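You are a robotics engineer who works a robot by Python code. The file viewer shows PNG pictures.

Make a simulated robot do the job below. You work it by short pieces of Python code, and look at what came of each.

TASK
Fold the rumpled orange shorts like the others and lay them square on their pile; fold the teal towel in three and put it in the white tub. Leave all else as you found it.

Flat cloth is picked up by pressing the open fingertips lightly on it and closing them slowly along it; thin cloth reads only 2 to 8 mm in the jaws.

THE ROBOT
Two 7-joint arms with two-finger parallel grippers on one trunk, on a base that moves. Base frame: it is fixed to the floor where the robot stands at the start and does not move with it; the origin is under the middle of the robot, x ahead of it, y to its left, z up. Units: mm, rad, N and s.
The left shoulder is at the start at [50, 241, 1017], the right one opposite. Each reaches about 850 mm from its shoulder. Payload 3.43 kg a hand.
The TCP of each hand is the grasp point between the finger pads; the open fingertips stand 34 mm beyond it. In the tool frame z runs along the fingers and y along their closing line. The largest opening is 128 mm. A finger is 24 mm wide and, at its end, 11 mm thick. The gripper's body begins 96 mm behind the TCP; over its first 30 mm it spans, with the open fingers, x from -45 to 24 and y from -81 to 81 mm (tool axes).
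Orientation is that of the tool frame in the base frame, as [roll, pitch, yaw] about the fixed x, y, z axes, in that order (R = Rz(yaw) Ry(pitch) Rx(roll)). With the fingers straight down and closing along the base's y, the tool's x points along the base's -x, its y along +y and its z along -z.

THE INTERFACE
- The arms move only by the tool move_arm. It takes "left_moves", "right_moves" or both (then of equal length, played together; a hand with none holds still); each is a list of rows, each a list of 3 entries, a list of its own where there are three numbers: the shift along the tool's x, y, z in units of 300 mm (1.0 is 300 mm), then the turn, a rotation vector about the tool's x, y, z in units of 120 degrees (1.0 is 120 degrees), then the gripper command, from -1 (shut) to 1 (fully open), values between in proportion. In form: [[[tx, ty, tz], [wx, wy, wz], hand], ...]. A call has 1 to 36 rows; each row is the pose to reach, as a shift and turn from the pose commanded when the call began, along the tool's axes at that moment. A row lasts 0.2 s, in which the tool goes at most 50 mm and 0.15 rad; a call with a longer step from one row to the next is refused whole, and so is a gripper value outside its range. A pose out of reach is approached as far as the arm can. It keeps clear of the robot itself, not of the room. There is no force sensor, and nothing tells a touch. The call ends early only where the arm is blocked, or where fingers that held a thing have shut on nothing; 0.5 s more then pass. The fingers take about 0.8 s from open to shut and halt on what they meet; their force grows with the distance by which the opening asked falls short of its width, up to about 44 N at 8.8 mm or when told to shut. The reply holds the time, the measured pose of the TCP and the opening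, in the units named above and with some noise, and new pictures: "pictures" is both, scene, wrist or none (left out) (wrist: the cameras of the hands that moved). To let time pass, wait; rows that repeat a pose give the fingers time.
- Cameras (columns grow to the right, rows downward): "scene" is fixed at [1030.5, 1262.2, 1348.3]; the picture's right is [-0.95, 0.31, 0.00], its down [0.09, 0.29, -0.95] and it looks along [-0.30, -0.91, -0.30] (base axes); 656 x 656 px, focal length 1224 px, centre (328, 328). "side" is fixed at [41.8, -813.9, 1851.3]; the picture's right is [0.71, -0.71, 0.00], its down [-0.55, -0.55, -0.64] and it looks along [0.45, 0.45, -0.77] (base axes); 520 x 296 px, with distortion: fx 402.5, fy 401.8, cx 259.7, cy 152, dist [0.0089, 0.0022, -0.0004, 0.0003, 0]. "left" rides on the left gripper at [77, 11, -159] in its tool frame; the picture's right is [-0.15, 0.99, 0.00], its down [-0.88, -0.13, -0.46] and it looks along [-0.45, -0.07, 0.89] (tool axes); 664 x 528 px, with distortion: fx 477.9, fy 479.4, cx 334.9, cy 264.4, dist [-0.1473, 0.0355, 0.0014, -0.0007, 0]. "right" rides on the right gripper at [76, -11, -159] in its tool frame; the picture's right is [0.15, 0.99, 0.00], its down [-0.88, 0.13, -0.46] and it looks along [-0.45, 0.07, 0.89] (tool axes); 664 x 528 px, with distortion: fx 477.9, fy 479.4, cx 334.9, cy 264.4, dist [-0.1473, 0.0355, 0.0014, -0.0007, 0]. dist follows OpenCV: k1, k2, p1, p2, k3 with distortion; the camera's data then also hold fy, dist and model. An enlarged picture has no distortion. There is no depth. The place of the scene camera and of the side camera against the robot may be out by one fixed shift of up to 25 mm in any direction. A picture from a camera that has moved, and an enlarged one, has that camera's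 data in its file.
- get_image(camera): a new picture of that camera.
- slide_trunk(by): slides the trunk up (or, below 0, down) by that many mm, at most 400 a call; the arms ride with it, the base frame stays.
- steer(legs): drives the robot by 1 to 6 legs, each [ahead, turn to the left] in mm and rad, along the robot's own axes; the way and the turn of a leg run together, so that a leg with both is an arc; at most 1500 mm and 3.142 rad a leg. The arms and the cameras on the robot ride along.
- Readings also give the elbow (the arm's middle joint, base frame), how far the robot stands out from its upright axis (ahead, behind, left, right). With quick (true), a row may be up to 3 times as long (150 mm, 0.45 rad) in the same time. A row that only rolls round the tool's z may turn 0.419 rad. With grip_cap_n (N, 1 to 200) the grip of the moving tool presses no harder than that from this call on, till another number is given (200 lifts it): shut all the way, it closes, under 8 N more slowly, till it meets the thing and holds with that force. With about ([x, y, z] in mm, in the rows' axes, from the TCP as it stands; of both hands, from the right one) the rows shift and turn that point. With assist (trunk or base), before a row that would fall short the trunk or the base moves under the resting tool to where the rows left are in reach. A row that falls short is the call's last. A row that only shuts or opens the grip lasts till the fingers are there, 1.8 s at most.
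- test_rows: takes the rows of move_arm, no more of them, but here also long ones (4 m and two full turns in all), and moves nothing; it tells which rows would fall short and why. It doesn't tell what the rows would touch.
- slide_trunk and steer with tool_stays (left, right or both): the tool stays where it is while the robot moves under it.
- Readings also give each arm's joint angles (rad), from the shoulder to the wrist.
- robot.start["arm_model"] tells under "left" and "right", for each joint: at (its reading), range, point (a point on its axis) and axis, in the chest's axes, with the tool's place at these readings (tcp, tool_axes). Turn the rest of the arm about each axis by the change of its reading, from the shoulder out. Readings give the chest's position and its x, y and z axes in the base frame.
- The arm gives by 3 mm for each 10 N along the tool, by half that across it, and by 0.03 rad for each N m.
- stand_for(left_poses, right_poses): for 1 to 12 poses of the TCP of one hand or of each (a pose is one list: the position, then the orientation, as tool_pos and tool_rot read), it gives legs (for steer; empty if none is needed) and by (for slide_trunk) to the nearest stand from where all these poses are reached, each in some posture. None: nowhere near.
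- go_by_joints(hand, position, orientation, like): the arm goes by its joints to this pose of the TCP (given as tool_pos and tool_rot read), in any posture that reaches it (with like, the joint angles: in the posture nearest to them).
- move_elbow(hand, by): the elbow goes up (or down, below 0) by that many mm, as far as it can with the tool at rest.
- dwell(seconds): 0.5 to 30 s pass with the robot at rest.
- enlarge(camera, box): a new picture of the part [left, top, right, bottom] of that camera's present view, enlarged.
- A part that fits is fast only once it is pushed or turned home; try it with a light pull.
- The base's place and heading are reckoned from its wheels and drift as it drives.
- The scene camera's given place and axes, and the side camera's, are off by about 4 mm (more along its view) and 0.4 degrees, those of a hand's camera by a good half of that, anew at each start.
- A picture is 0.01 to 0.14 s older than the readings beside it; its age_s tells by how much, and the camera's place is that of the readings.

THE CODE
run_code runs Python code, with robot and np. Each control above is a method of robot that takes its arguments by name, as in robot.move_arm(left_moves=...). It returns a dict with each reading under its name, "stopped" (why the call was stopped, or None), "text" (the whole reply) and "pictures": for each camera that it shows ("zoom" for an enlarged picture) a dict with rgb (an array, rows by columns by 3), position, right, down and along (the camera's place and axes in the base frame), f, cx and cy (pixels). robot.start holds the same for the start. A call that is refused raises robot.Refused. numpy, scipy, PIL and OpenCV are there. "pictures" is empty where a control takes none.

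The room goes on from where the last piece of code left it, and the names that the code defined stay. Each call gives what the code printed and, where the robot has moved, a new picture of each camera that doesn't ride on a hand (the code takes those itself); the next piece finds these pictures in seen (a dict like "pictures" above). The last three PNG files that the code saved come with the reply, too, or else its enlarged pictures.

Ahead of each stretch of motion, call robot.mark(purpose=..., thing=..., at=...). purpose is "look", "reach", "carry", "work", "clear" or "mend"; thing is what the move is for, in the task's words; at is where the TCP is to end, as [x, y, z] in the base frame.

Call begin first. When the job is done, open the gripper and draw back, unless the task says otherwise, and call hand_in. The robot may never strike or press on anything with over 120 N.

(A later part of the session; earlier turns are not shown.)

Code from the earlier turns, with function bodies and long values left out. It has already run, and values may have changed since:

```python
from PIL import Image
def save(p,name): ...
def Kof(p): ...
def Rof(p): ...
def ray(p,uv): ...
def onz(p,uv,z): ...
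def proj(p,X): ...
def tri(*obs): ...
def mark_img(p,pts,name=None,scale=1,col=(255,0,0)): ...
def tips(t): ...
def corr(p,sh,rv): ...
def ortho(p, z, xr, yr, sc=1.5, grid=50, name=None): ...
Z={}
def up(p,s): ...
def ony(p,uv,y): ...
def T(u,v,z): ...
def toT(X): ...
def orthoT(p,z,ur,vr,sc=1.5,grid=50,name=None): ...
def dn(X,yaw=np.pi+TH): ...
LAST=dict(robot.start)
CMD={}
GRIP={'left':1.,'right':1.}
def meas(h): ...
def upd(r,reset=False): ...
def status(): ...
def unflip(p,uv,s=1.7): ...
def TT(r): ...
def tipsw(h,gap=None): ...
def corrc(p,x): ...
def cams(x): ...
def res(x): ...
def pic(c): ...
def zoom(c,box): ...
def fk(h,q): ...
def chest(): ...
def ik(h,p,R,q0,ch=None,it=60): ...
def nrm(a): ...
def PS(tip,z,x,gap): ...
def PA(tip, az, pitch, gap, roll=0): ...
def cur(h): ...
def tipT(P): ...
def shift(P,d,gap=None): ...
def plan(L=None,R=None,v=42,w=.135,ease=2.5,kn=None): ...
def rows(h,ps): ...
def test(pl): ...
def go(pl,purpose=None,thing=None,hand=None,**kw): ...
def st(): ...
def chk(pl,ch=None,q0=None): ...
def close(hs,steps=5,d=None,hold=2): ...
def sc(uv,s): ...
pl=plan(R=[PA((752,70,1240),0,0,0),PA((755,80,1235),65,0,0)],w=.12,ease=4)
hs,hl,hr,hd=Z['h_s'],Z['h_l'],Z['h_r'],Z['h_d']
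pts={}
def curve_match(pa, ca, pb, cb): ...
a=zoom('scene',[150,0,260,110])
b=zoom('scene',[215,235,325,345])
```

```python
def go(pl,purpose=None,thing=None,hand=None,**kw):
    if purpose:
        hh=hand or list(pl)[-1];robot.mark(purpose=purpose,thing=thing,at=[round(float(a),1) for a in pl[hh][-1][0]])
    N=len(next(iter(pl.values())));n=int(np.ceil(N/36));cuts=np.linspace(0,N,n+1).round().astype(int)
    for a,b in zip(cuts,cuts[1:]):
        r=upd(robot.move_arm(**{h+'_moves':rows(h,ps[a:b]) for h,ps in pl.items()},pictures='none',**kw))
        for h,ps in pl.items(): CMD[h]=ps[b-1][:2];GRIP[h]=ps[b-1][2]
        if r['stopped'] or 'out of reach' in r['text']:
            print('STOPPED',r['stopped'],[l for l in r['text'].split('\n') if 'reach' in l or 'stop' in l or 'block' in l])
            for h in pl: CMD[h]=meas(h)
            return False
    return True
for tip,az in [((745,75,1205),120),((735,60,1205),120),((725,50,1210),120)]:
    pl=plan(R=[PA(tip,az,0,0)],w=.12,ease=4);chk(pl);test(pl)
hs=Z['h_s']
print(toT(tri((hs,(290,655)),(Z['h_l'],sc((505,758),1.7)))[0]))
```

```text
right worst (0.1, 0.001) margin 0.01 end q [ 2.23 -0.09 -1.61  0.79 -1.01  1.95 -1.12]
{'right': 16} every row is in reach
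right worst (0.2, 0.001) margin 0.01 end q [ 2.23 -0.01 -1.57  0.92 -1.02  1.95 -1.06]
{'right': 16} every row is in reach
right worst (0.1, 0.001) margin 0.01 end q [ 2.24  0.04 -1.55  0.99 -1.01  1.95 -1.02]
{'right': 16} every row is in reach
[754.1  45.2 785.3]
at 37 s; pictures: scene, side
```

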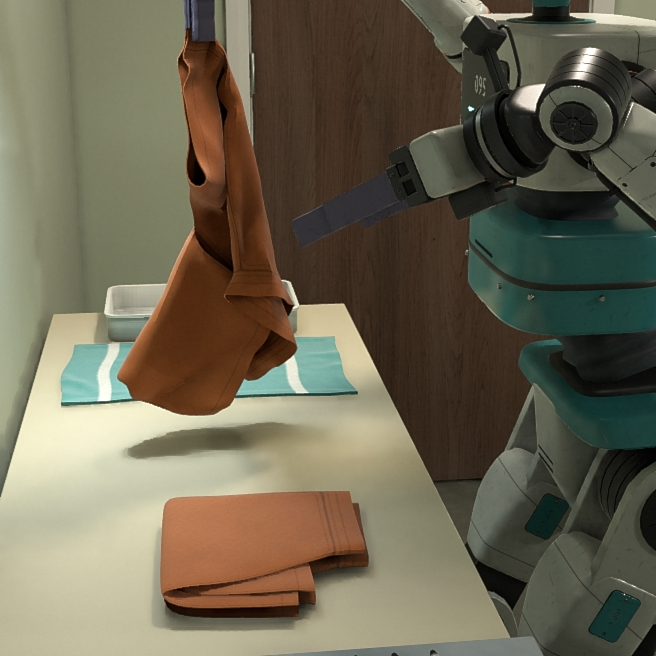

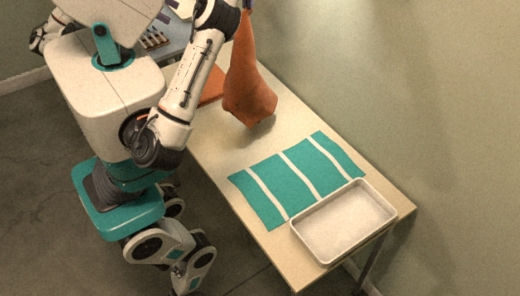

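```python
pl=plan(R=[PA((738,55,1222),95,0,0),PA((732,45,1203),120,0,0)],w=.09,v=12,ease=4);test(pl)
go(pl,'work','rumpled orange shorts');st()
```

```text
{'right': 20} every row is in reach
left tip [ 650.3  374.9 1100. ] z [ 0.62 -0.62 -0.47] x [ 0.33 -0.33  0.88] gap 80.9 j [2.578, 2.162, -1.929, 2.25, -1.103, 1.349, -0.471] err [0.1 0.1 0.3] 0.0 elbow [ 255.7  558.4 1031. ]
right tip [ 732.1   44.5 1203.7] z [ 0. -0. -1.] x [-0.5   0.86 -0.  ] gap 2.5 j [2.29, 0.044, -1.691, 0.995, -0.911, 1.887, -1.084] err [ 0.  -0.3  0.7] 0.004 elbow [ 570.1 -185.5 1370. ]
t 41.3 base [284.9, -1.5, -0.18] chest [ 284.3   49.3 1167.3]
at 41 s; pictures: scene, side
```

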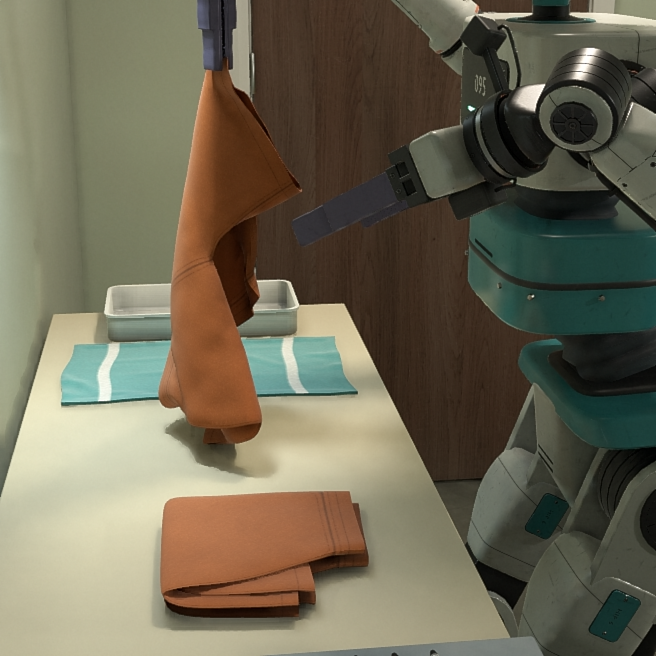

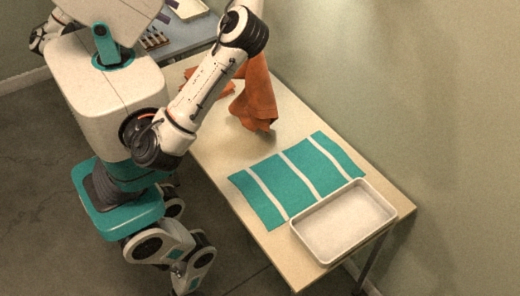

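```python
Z['h_s']=zoom('scene',[150,230,360,440]);Z['h_l']=zoom('left',[370,0,640,215]);Z['h_r']=zoom('right',[180,40,480,300])
Image.fromarray(np.clip(up(Z['h_s'],1.5)*1.3,0,255).astype(np.uint8)).save('a.png');Image.fromarray(np.clip(up(Z['h_l'],1.7)*1.3,0,255).astype(np.uint8)).save('b.png')
Image.fromarray(up(Z['h_r'],1.5)).save('c.png')
```

```text
at 42 s; pictures: a.png, b.png, c.png
```

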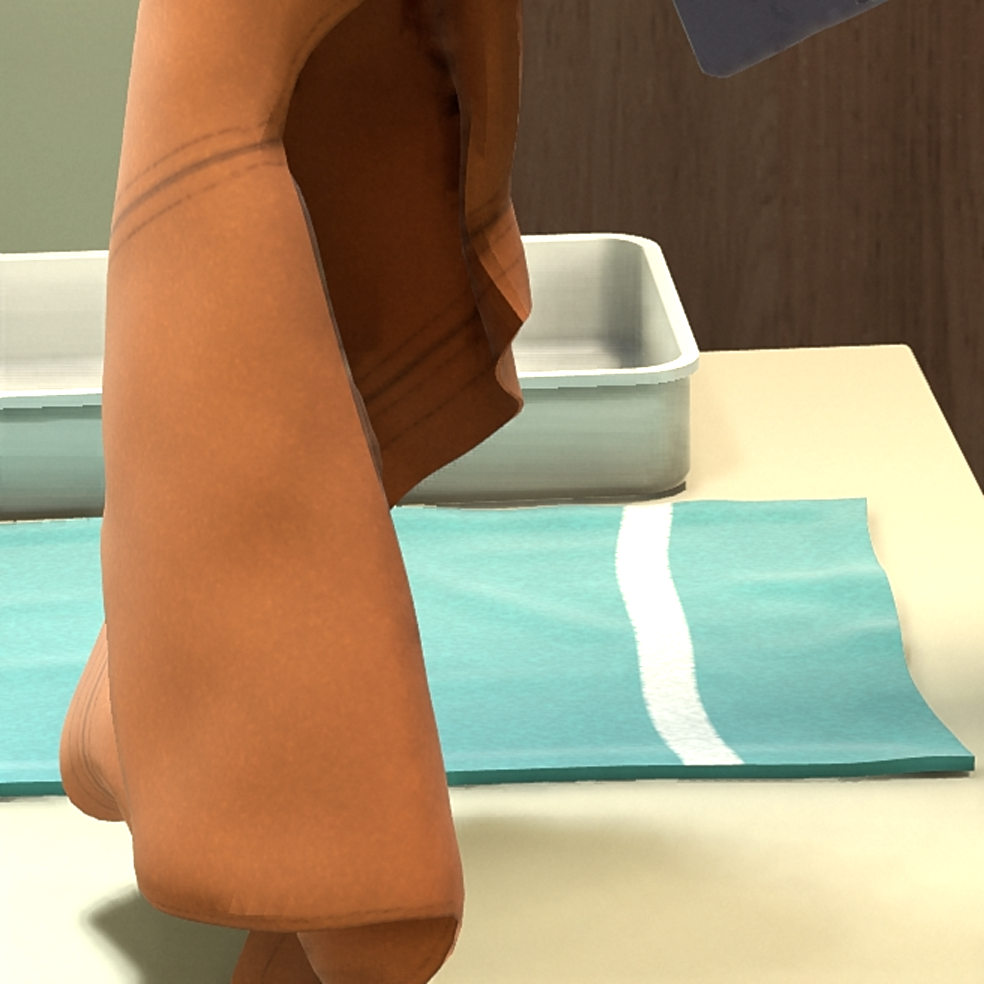

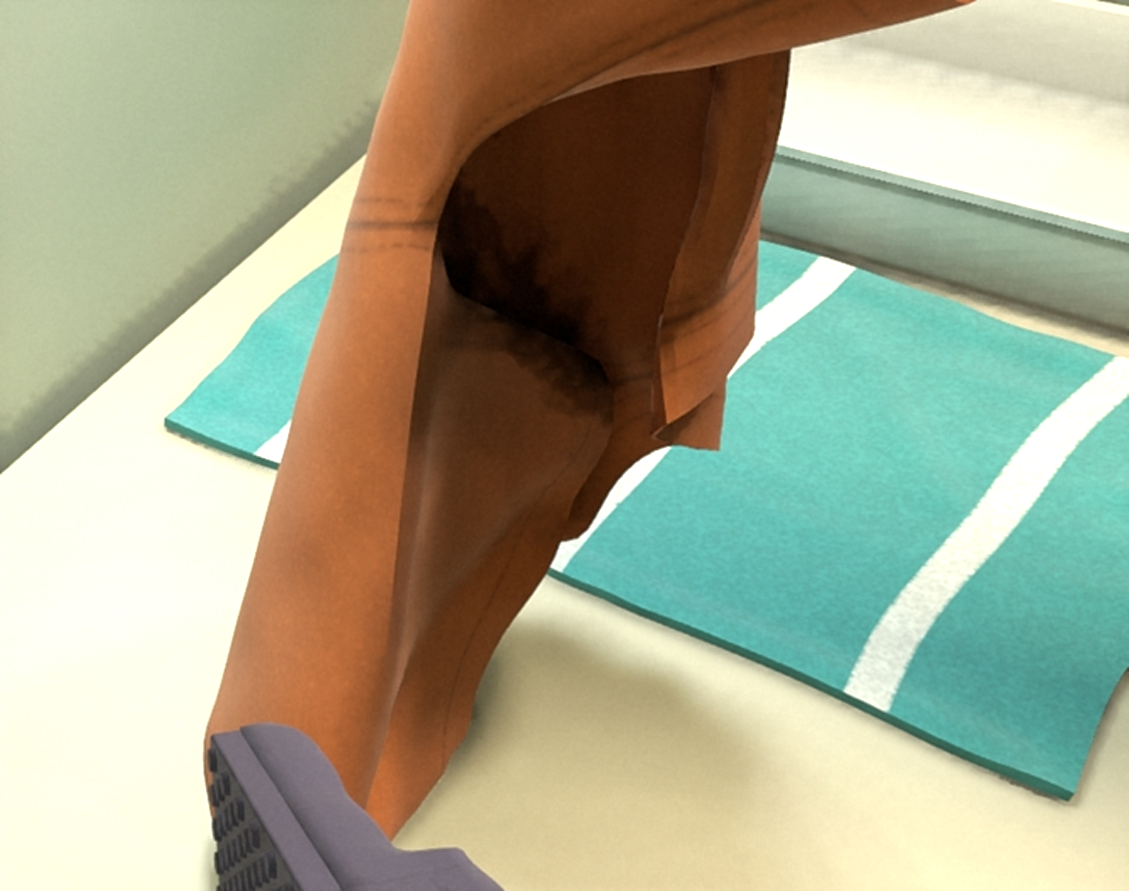

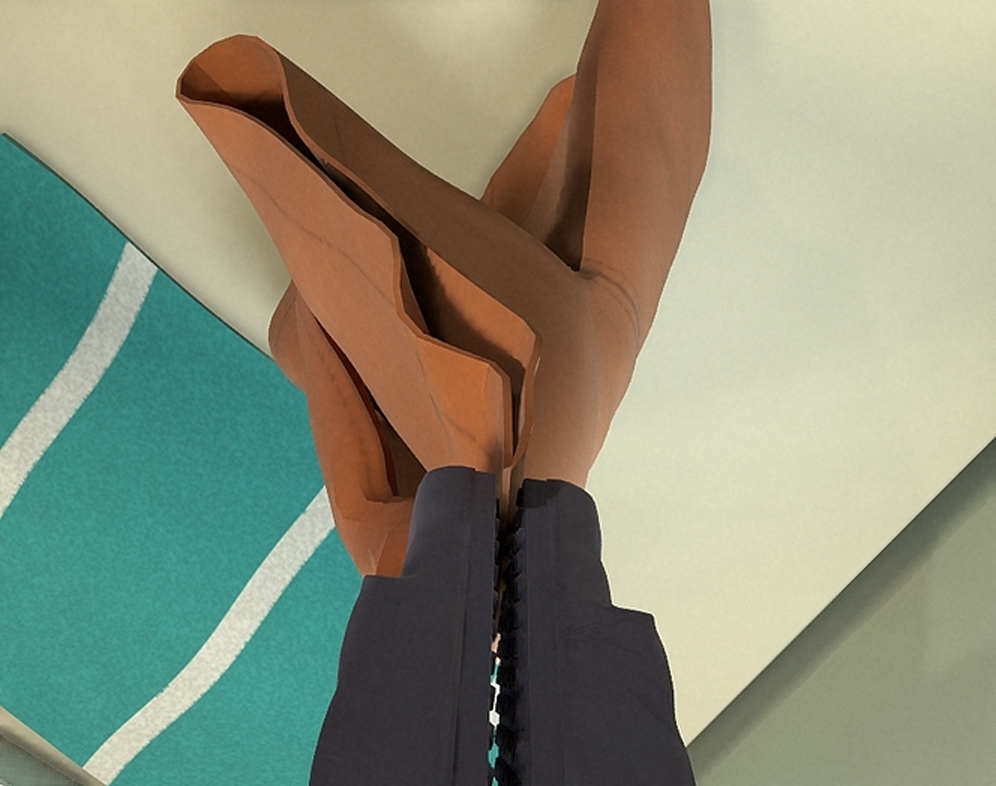

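```python
def bright(a,k=1.5): return np.clip(np.asarray(a)*k,0,255).astype(np.uint8)
a=zoom('scene',[195,235,305,345]);b=zoom('left',[470,20,600,150])
Z['c_s'],Z['c_l']=a,b
Image.fromarray(bright(up(a,1.5),1.7)).save('a.png');Image.fromarray(bright(up(b,1.7),1.4)).save('b.png')
a2=zoom('scene',[195,235,305,345]);Image.fromarray(bright(np.hstack([a['rgb'],a2['rgb']]))).save('c.png')
```

```text
at 42 s; pictures: a.png, b.png, c.png
```

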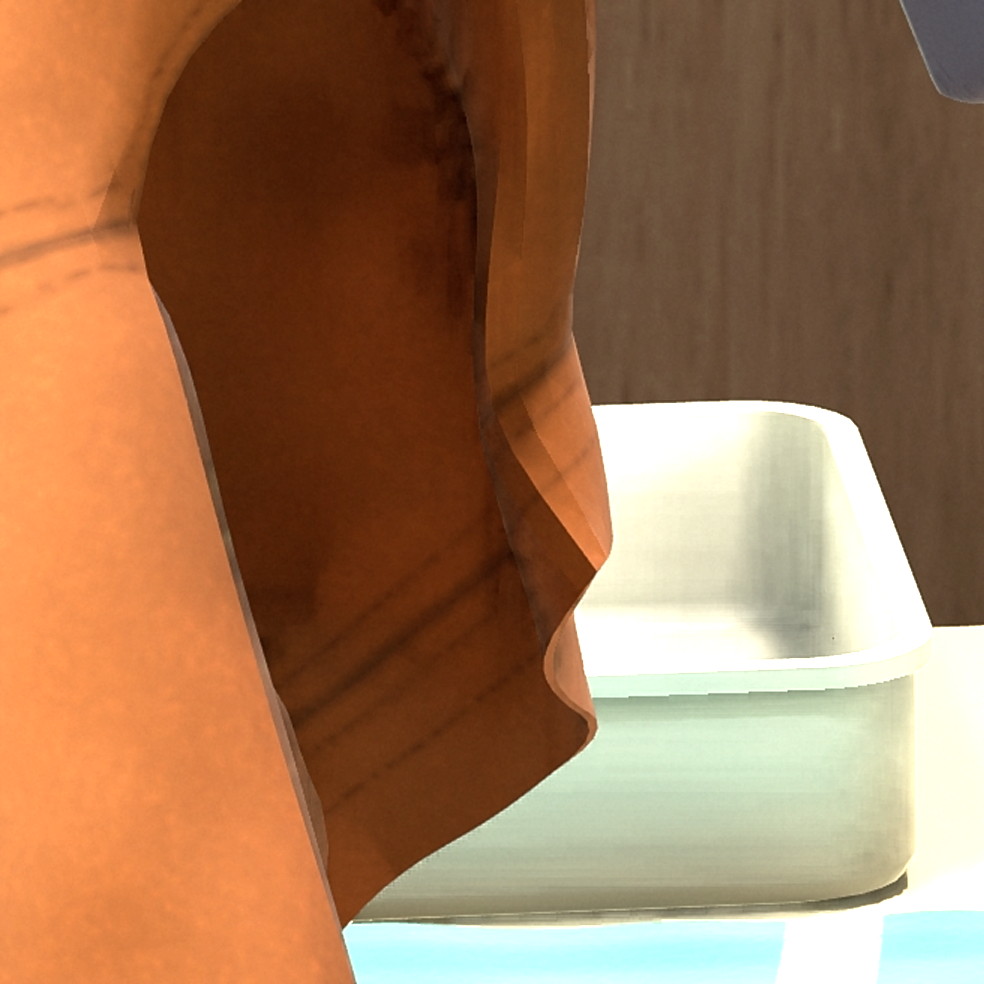

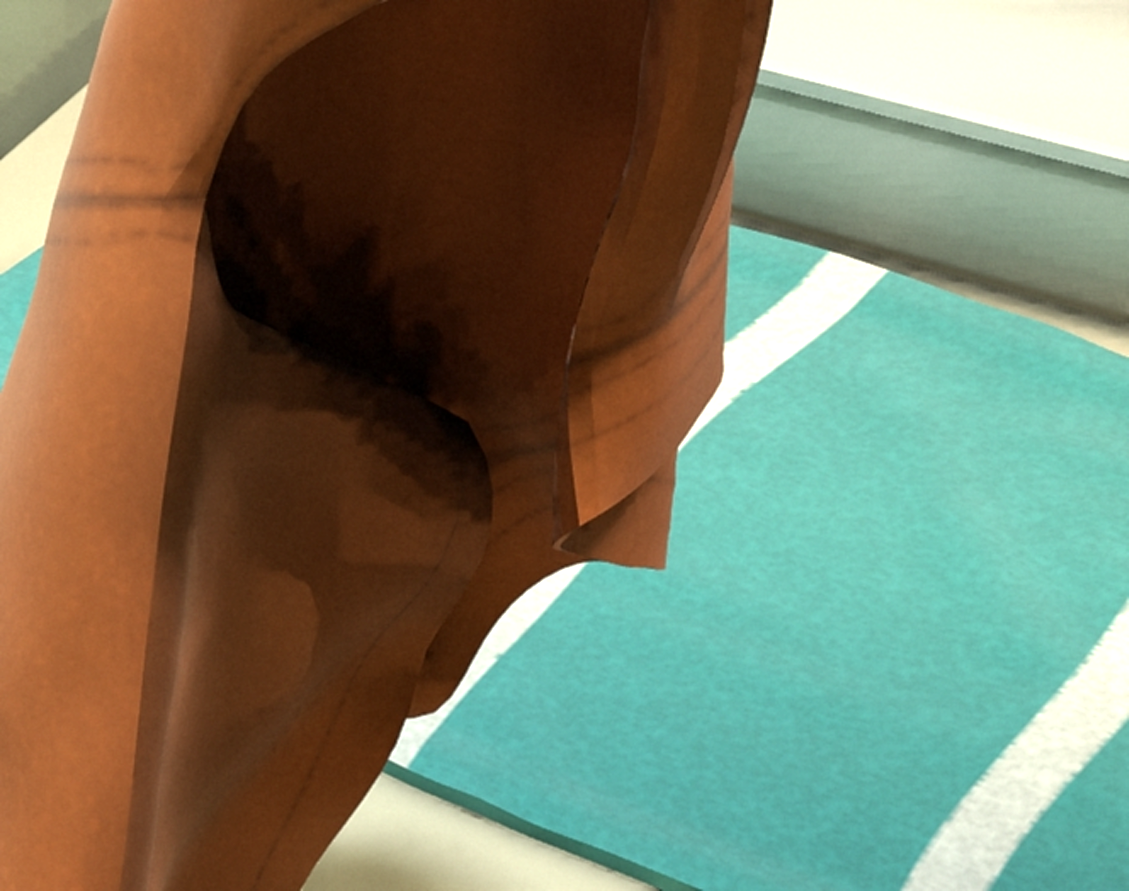

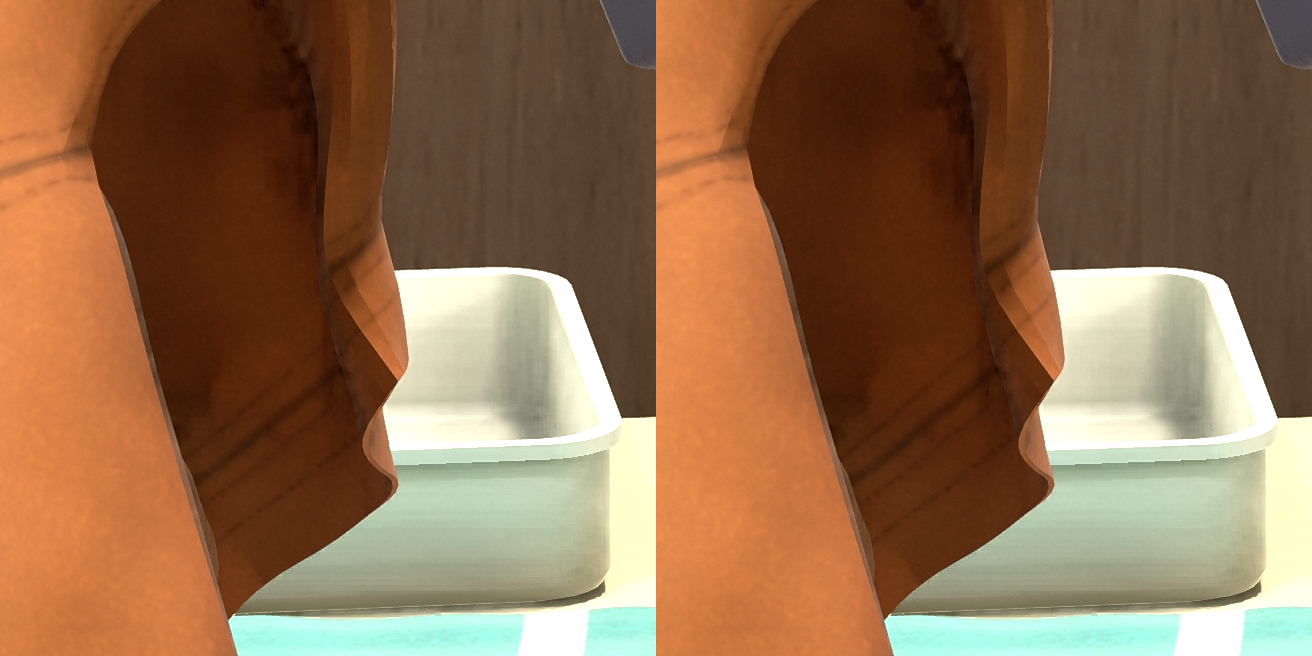

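```python
a,b=Z['c_s'],Z['c_l']
for n,p,q in [('corner',(597,571),(580,527)),('Y',(492,405),(570,375)),('back',(547,662),(556,545)),('back2',(595,730),(665,569)),('crotch',(137,225),(205,203))]:
    print(n,TT(tri((a,sc(p,1.5)),(b,sc(q,1.7)))))
print(curve_match(a,[sc(q,1.5) for q in [(484,330),(482,250),(474,160)]],b,[sc(q,1.7) for q in [(568,375),(580,310),(600,250),(625,175),(640,80),(650,0)]]))
print(curve_match(b,[sc(q,1.7) for q in [(630,497),(670,465),(722,380)]],a,[sc(q,1.5) for q in [(597,571),(610,550),(605,470)]]))
print([toT(onz(Z['h_r'],sc(q,1.5),z)) for q,z in [((270,340),930),((295,283),930),((305,390),930)]])
```

```text
corner (array([686.4,  27.2, 930. ]), [0.5, 0.5])
Y (array([698.7,  17.2, 950.1]), [1.5, 1.5])
back (array([693.3,  13.9, 914.2]), [0.6, 0.6])
back2 (array([683.7, -18.1, 893.4]), [0.5, 0.5])
crotch (array([747.5,  59.7, 988.5]), [0.7, 0.7])
[(array([700.3,  12.8, 960.5]), [0.0, 0.0]), (array([700.1,  10.9, 971.1]), [0.0, 0.0]), (array([700.8,   8.6, 983. ]), [0.1, 0.1])]
[(array([685.3,   8.8, 924.7]), [0.2, 0.2]), (array([ 6.830e+02, -8.000e-01,  9.258e+02]), [0.0, 0.0]), (array([682.7, -16.5, 932.4]), [0.8, 0.8])]
[array([690. , -32.4, 930. ]), array([685.9, -11.5, 930. ]), array([709. , -39.2, 930. ])]
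at 42 s; pictures: none, as the robot has not moved
```

```python
G=PA((692,-4,936),-82,72,38)
def back(P,d,gap=None): return (P[0]-P[1].apply([0,0,d]),P[1],P[2] if gap is None else gap/64.-1)
pl=plan(L=[back(G,190,50),back(G,70)]);chk(pl);test(pl)
go(pl,'reach','rumpled orange shorts');st()
z=zoom('left',[220,100,460,300]);Z['g_l']=z
def padpts(P,gap):
    return [P[0]+P[1].apply([dx,s*gap/2,dz]) for s in(1,-1) for dx in(12,-12) for dz in(34,10)]
Image.fromarray(bright(mark_img(z,padpts(G,38)+[T(686.4,27.2,930)],scale=1.6,col=(0,255,0)),1.3)).save('a.png')
```

```text
left worst (0.2, 0.001) margin 0.01 end q [ 1.89  0.92 -2.42  2.1   0.63  0.39 -2.47]
{'left': 11} every row is in reach
left tip [683.4  61.2 958.5] z [ 0.14 -0.94 -0.31] x [ 0.04 -0.3   0.95] gap 39.0 j [1.583, 1.052, -2.035, 2.101, -0.054, 0.325, -1.869] err [ 0.6 -0.7  0.9] 0.003 elbow [ 502.9  551.3 1160. ]
right tip [ 731.8   44.8 1203.4] z [ 0. -0. -1.] x [-0.5   0.86 -0.  ] gap 2.5 j [2.286, 0.044, -1.688, 0.995, -0.915, 1.887, -1.082] err [-0.2 -0.1  0.4] 0.004 elbow [ 570.1 -185.5 1369. ]
t 44.9 base [284.9, -1.5, -0.18] chest [ 284.1   49.3 1167.1]
at 45 s; pictures: scene, side, a.png
```

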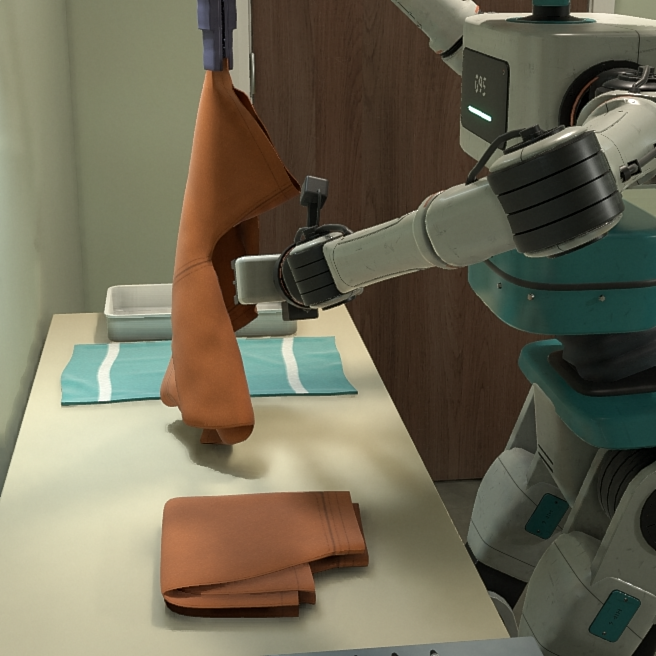

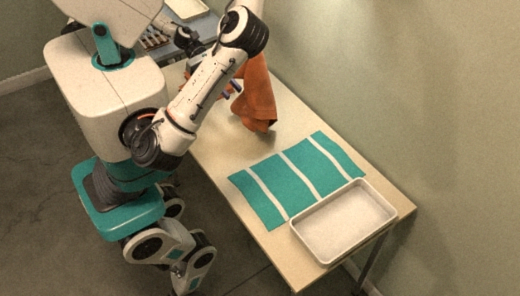

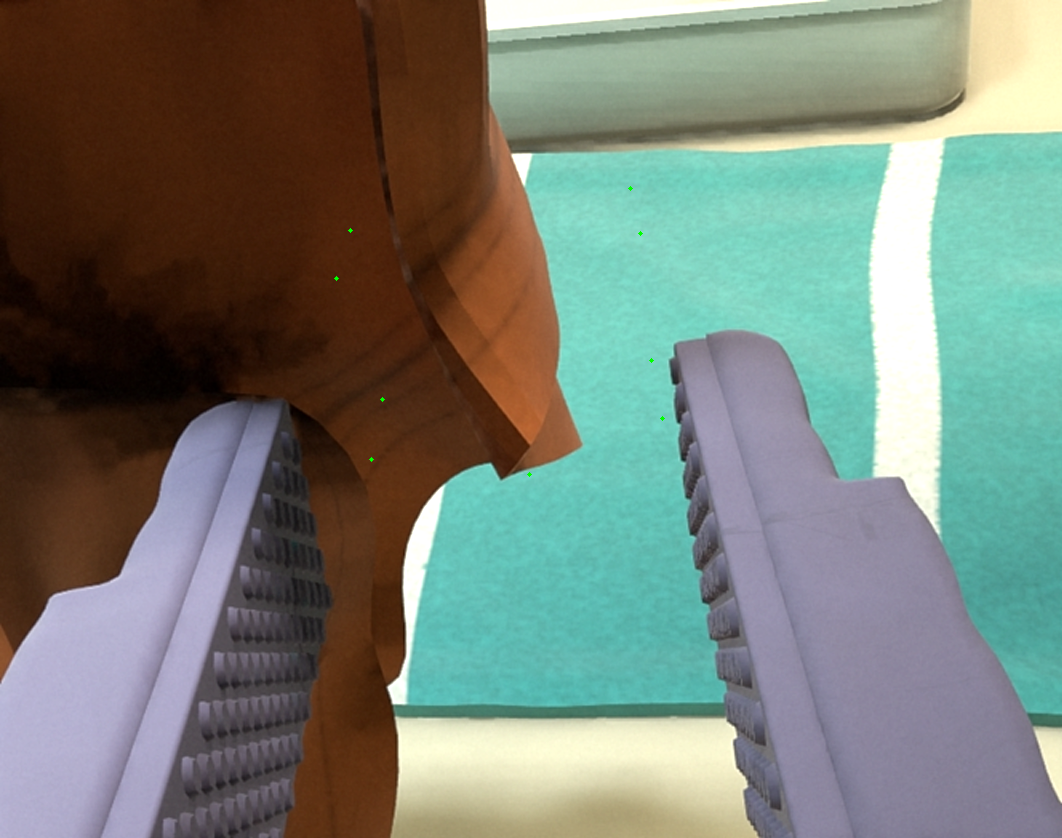

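```python
G=PA((693,-6,936),-82,72,38)
go(plan(L=[G],v=25),'reach','rumpled orange shorts')
za=zoom('left',[220,100,460,300])
go(close(['left'],3,hold=0));st()
zb=zoom('left',[220,100,460,300])
Image.fromarray(bright(np.hstack([za['rgb'],zb['rgb']]),1.3)).save('a.png')
```

```text
left tip [694.   -6.5 937.3] z [ 0.14 -0.94 -0.31] x [ 0.04 -0.3   0.95] gap 3.6 j [1.438, 0.833, -1.922, 2.023, -0.04, 0.166, -1.88] err [ 0.9 -0.5  1.3] 0.005 elbow [ 553.4  507.6 1131. ]
right tip [ 731.9   44.6 1203.3] z [ 0. -0. -1.] x [-0.5   0.86 -0.  ] gap 2.5 j [2.286, 0.044, -1.688, 0.995, -0.915, 1.887, -1.082] err [-0.1 -0.3  0.3] 0.004 elbow [ 570.1 -185.5 1369. ]
t 57.0 base [284.9, -1.5, -0.18] chest [ 284.2   49.2 1167.1]
at 57 s; pictures: scene, side, a.png
```

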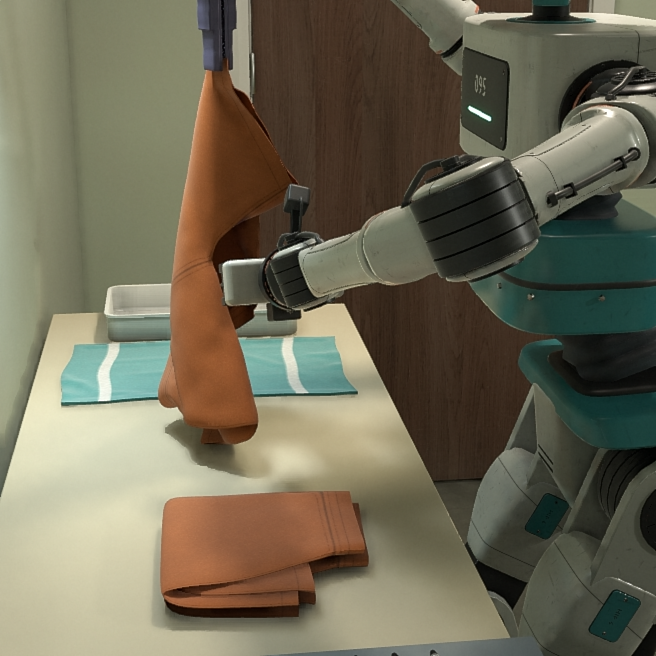

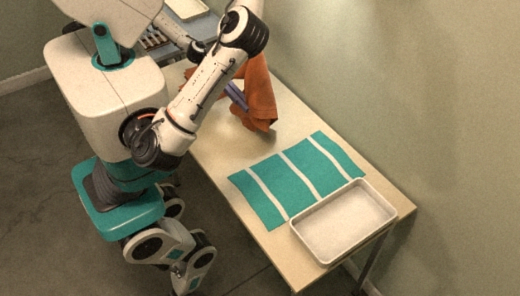

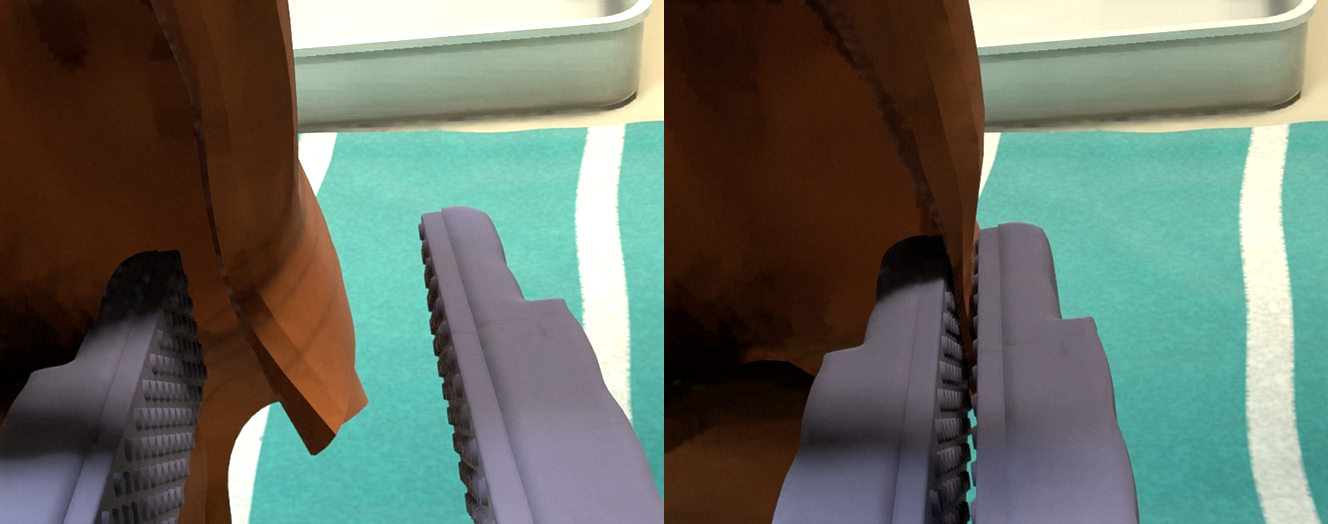

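```python
def dists(pl): return [round(float(np.linalg.norm(tipT(a)-tipT(b)))) for a,b in zip(pl['left'],pl['right'])]
pl=plan(R=[PA((728,35,1220),60,0,0),PA((722,15,1222),0,3,0),PA((718,-25,1218),-50,0,0),PA((715,-65,1205),-90,-10,0,roll=0)],
        L=[PA((690,10,952),-82,72,0),PA((690,70,957),-84,65,0),PA((703,165,1025),-87,40,0),PA((715,203,1145),-90,10,0)],v=32,w=.12)
print(dists(pl));chk(pl);test(pl)
```

```text
[275, 275, 275, 275, 274, 274, 274, 273, 272, 272, 271, 270, 270, 270, 270, 270, 271, 272, 273, 273, 272, 270, 270, 270, 271, 271, 271, 270, 269, 270, 271, 273, 275]
left worst (0.0, 0.001) margin 0.03 end q [ 2.75  0.42 -2.52  1.6  -0.41  1.36 -1.01]
right worst (0.1, 0.001) margin 0.12 end q [ 2.72  0.34 -2.37  1.39 -0.39  1.54  2.21]
{'left': 33, 'right': 33} right hand would fall short: row 28, 29, 30, 31, 32, 33 (row 28: joint 6, 7 at its end (1 is at the shoulder); short by 2.0 mm and 1.065 rad; another posture of the arm reaches the last pose; with assist the robot looks for a place from which the rows are in reach)
at 57 s; pictures: scene, side
```

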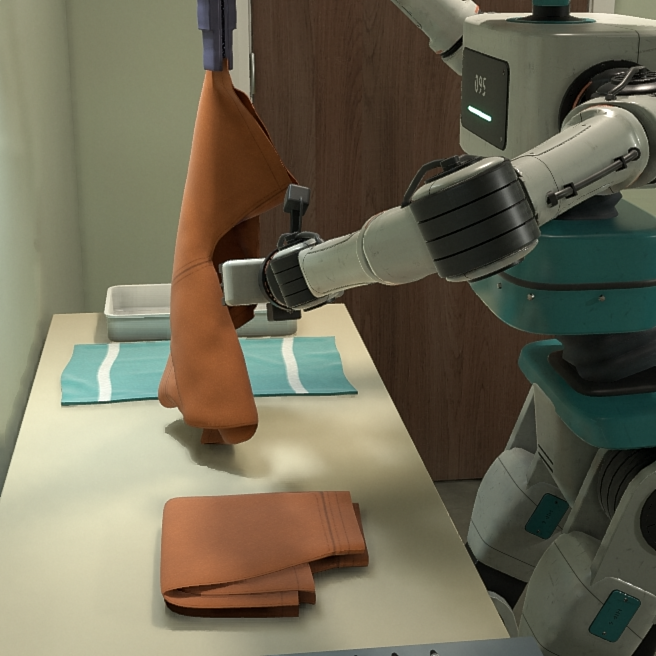

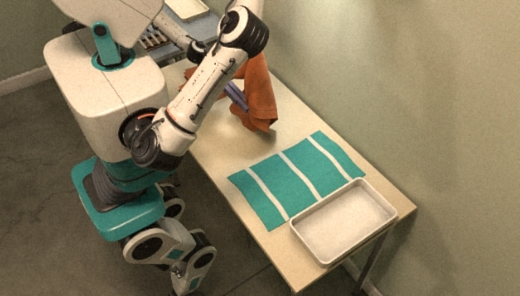

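```python
def rows(h,ps):
    p0,R0=CMD[h];out=[];prev=np.zeros(3)
    for p,R,g in ps:
        rv=(R0.inv()*R).as_rotvec();n=np.linalg.norm(rv)
        if n>1e-6:
            alt=rv*(n-2*np.pi)/n
            if np.linalg.norm(alt-prev)<np.linalg.norm(rv-prev): rv=alt
        prev=rv
        out.append([(R0.inv().apply(p-p0)/300).tolist(),(rv/(2*np.pi/3)).tolist(),float(g)])
    return out
def test(pl):
    kw={}
    for h,ps in pl.items():
        if len(ps)>36: ps=[ps[int(round(i))] for i in np.linspace(0,len(ps)-1,36)]
        kw[h+'_moves']=rows(h,ps)
    t=robot.test_rows(**kw)['text'];print({h:len(p) for h,p in pl.items()},t)
    return t.strip()=='every row is in reach'
if test(pl):
    go(pl,'work','rumpled orange shorts');st()
    save(pic('left'),'l.png');save(pic('right'),'r.png');save(zoom('side',[170,0,370,150]),'a.png')
```

```text
{'left': 33, 'right': 33} every row is in reach
left tip [ 715.2  203.6 1146.1] z [ 0.   -0.17 -0.98] x [ 0.   -0.98  0.17] gap 3.6 j [2.538, 0.599, -2.143, 1.595, -0.698, 1.51, -0.78] err [0.1 0.6 1.1] 0.005 elbow [ 493.6  451.1 1379. ]
right tip [ 715.4  -64.8 1206. ] z [-0.    0.17 -0.99] x [ 0.   -0.99 -0.17] gap 2.5 j [2.581, 0.433, -2.115, 1.384, -0.579, 1.623, 2.354] err [0.4 0.3 1. ] 0.002 elbow [ 496.4 -306.5 1406. ]
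t 64.2 base [284.9, -1.5, -0.18] chest [ 284.2   49.2 1166.6]
at 65 s; pictures: scene, side, l.png, r.png, a.png
```

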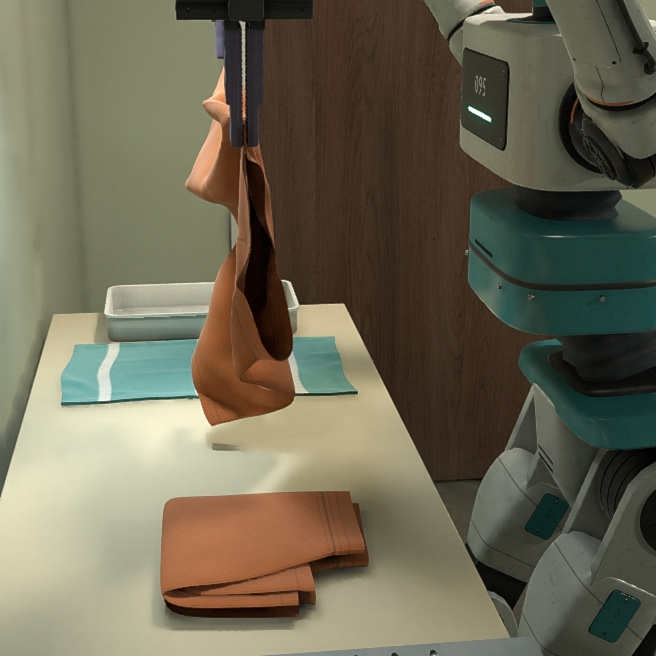

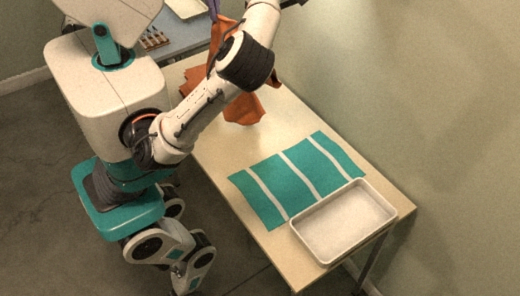

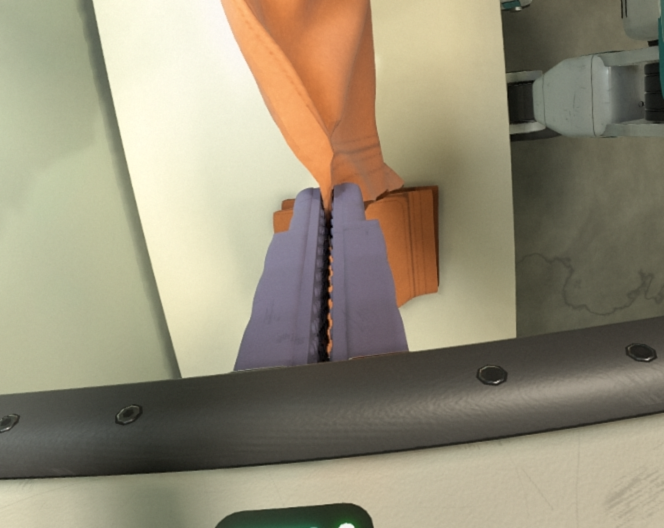

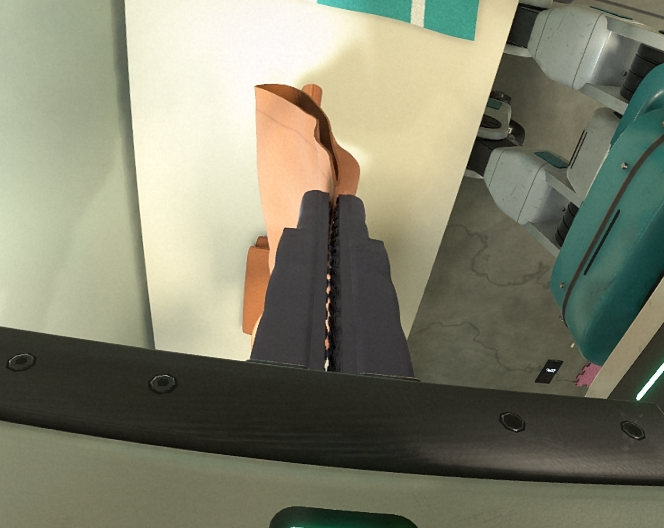

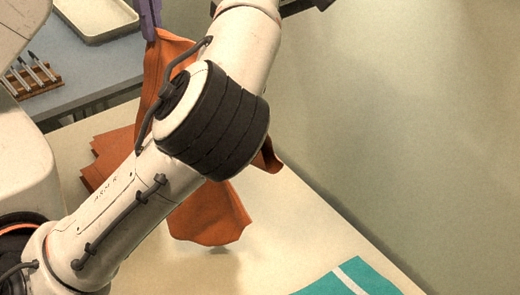

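```python
Z['s1']=zoom('scene',[130,220,350,440]);Z['s2']=zoom('scene',[120,20,340,240]);Z['l1']=zoom('left',[190,0,470,230]);Z['d1']=zoom('side',[170,0,330,140]);Z['r1']=zoom('right',[200,40,440,240])
Image.fromarray(bright(np.hstack([Z['s1']['rgb'],Z['s2']['rgb']]),1.3)).save('a.png');Image.fromarray(np.hstack([Z['l1']['rgb'],Z['r1']['rgb']])).save('b.png');Image.fromarray(up(Z['d1'],2)).save('c.png')
```

```text
at 68 s; pictures: a.png, b.png, c.png
```

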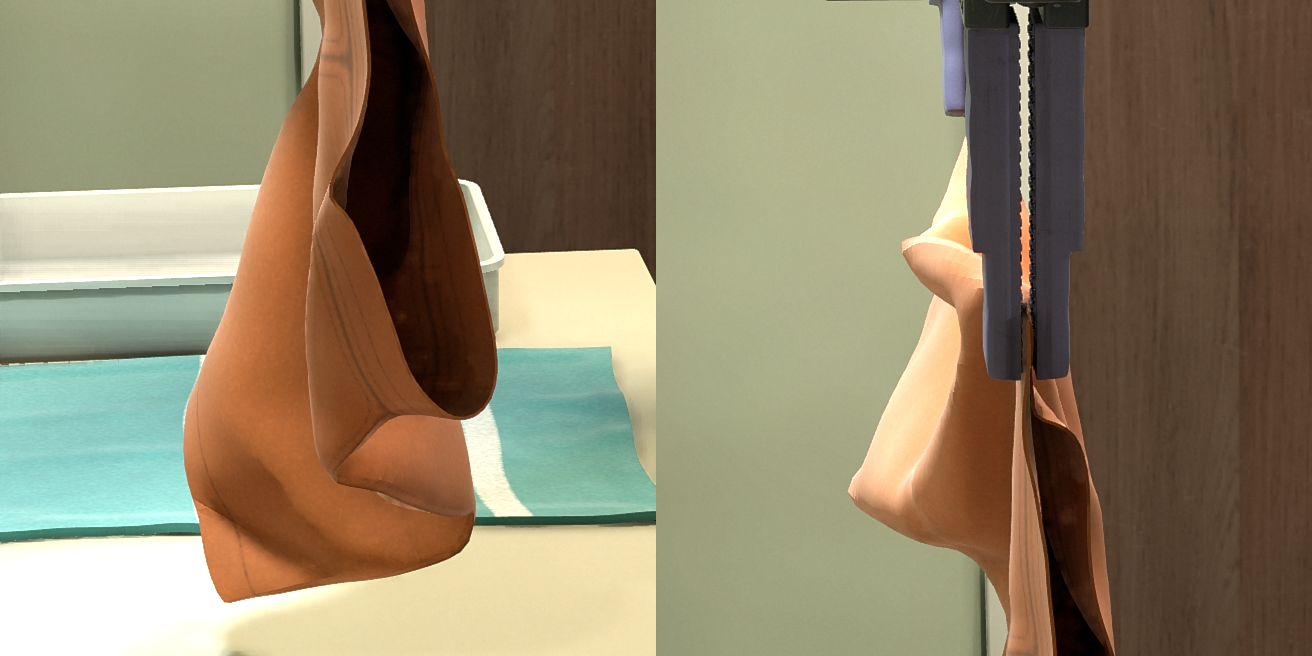

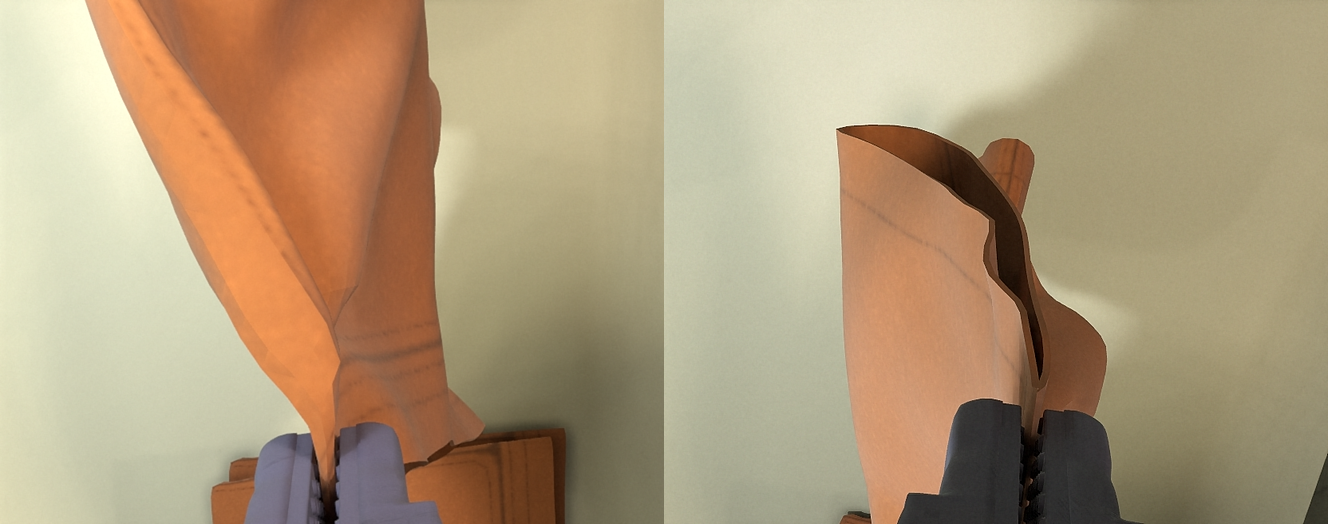

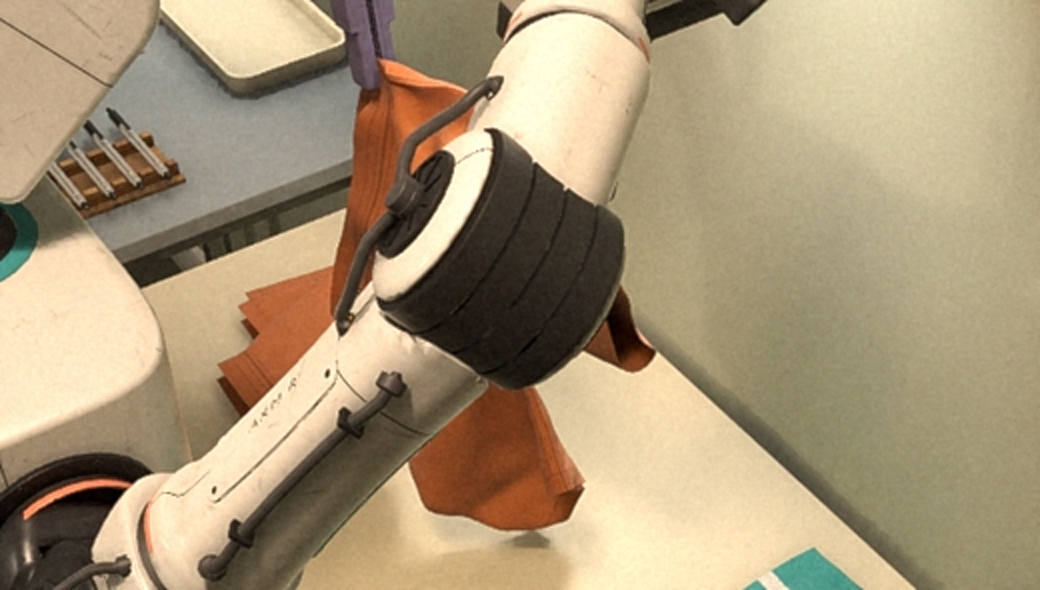

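```python
print(TT(tri((Z['s1'],(228,602)),(Z['d1'],(530/2,530/2)))),TT(tri((Z['s1'],(470,418)),(Z['l1'],(484,427)))))
def both(u,dv,zl,zr,pl_=10,pr=-10,du=0,sep=268):
    return PA((u,203+dv,zl),-90,pl_,0),PA((u+du,203+dv-sep,zr),-90,pr,0)
wp=[both(660,-60,1143,1200,sep=271),both(622,-88,1128,1182,sep=272),both(650,-62,1085,1140,sep=272),both(715,-15,1015,1072,sep=272),both(790,0,950,1010,sep=271),both(850,0,900,962,sep=270)]
pl=plan(L=[a for a,b in wp],R=[b for a,b in wp],v=20,ease=3)
print(dists(pl));chk(pl)
if test(pl):
    go(pl,'work','rumpled orange shorts');st()
    save(pic('left'),'l.png');save(pic('right'),'r.png');save(zoom('scene',[60,240,400,540]),'a.png')
```

```text
(array([752.1,  53.3, 782.7]), [7.1, 7.1]) (array([670.5, 230.9, 923.3]), [6.1, 6.1])
[275, 275, 276, 276, 277, 277, 277, 277, 277, 277, 278, 278, 278, 278, 278, 278, 278, 278, 277, 277, 277, 278, 278, 277, 277, 277, 277]
left worst (0.1, 0.0) margin 0.28 end q [ 1.95  0.41 -2.27  1.25 -0.88  1.11 -1.02]
right worst (0.1, 0.0) margin 0.18 end q [ 2.05  0.32 -2.25  1.21 -0.79  1.21  2.16]
{'left': 27, 'right': 27} every row is in reach
left tip [850.4 202.9 900.9] z [ 0.   -0.18 -0.98] x [ 0.   -0.98  0.18] gap 3.6 j [1.892, 0.45, -2.149, 1.253, -0.991, 1.169, -0.969] err [ 0.3 -0.1  0.9] 0.004 elbow [ 608.6  410.9 1247. ]
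right tip [850.1 -67.3 963.1] z [-0.    0.17 -0.99] x [ 0.   -0.99 -0.17] gap 2.5 j [1.986, 0.365, -2.115, 1.201, -0.923, 1.274, 2.215] err [ 0.2 -0.2  1.1] 0.005 elbow [ 608.7 -286.2 1277. ]
t 75.9 base [284.9, -1.5, -0.18] chest [ 284.1   49.3 1166.7]
at 76 s; pictures: scene, side, l.png, r.png, a.png
```

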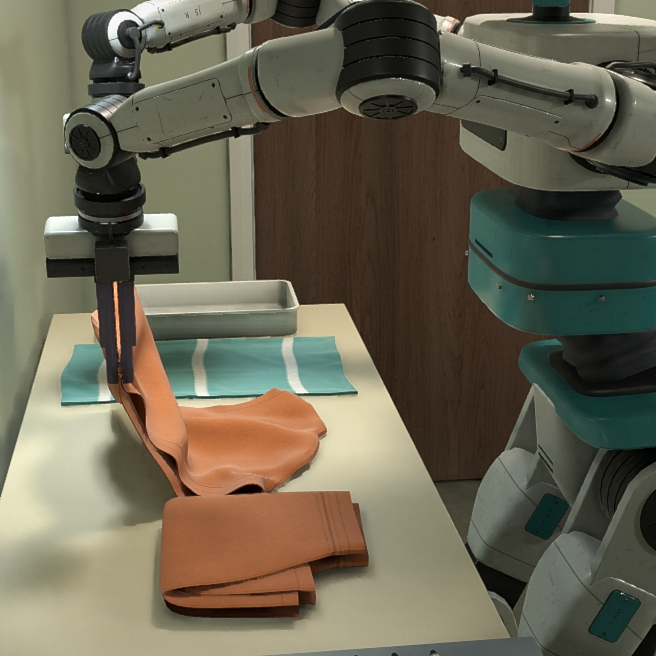

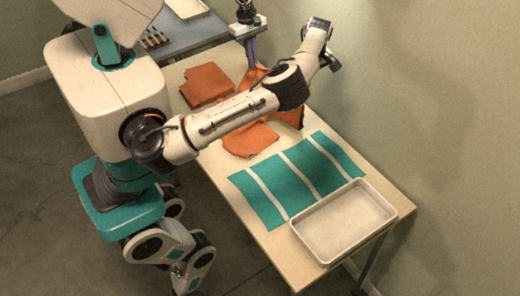

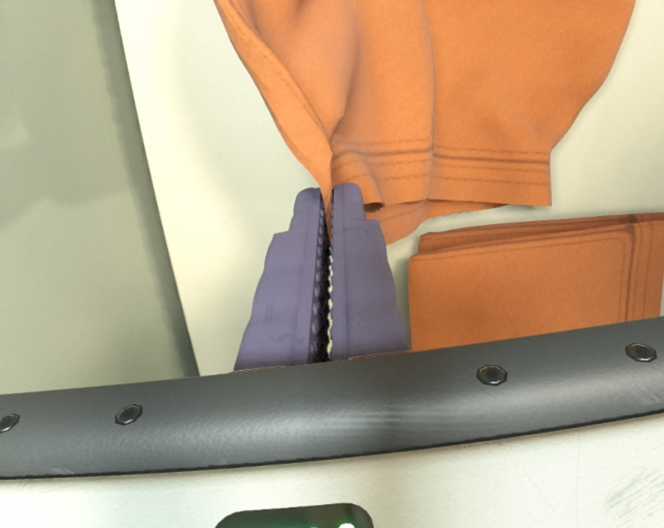

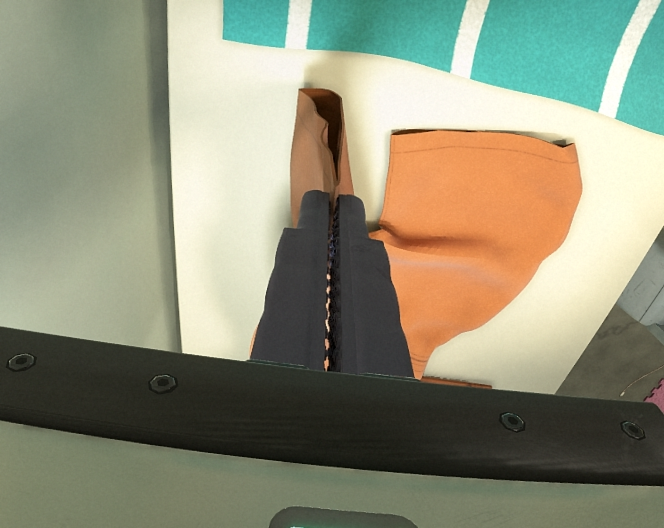

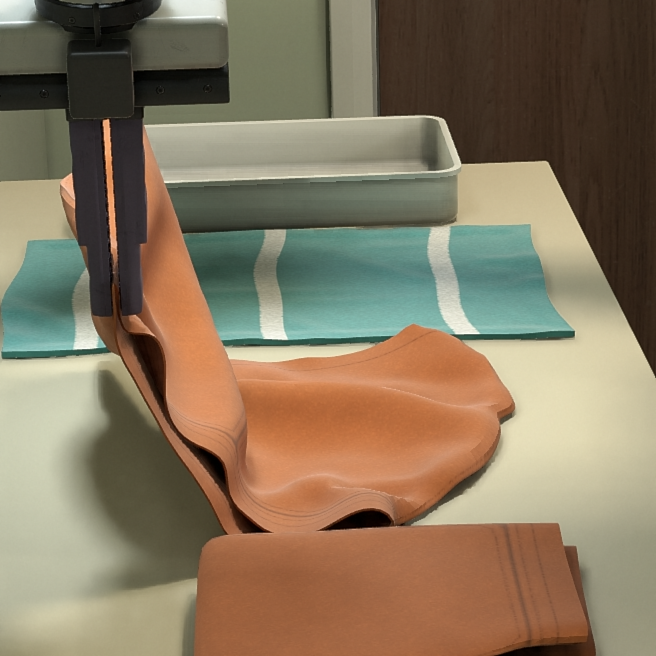

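```python
L2=pic('left');R2=pic('right')
a=orthoT(L2,763,(560,900),(-150,300),sc=2.6,grid=50,name='a.png');b=orthoT(R2,763,(560,900),(-150,300),sc=2.6,grid=50,name='b.png')
Z['l2']=zoom('left',[330,80,600,290]);Image.fromarray(up(Z['l2'],1.6)).save('c.png')
```

```text
at 76 s; pictures: a.png, b.png, c.png
```

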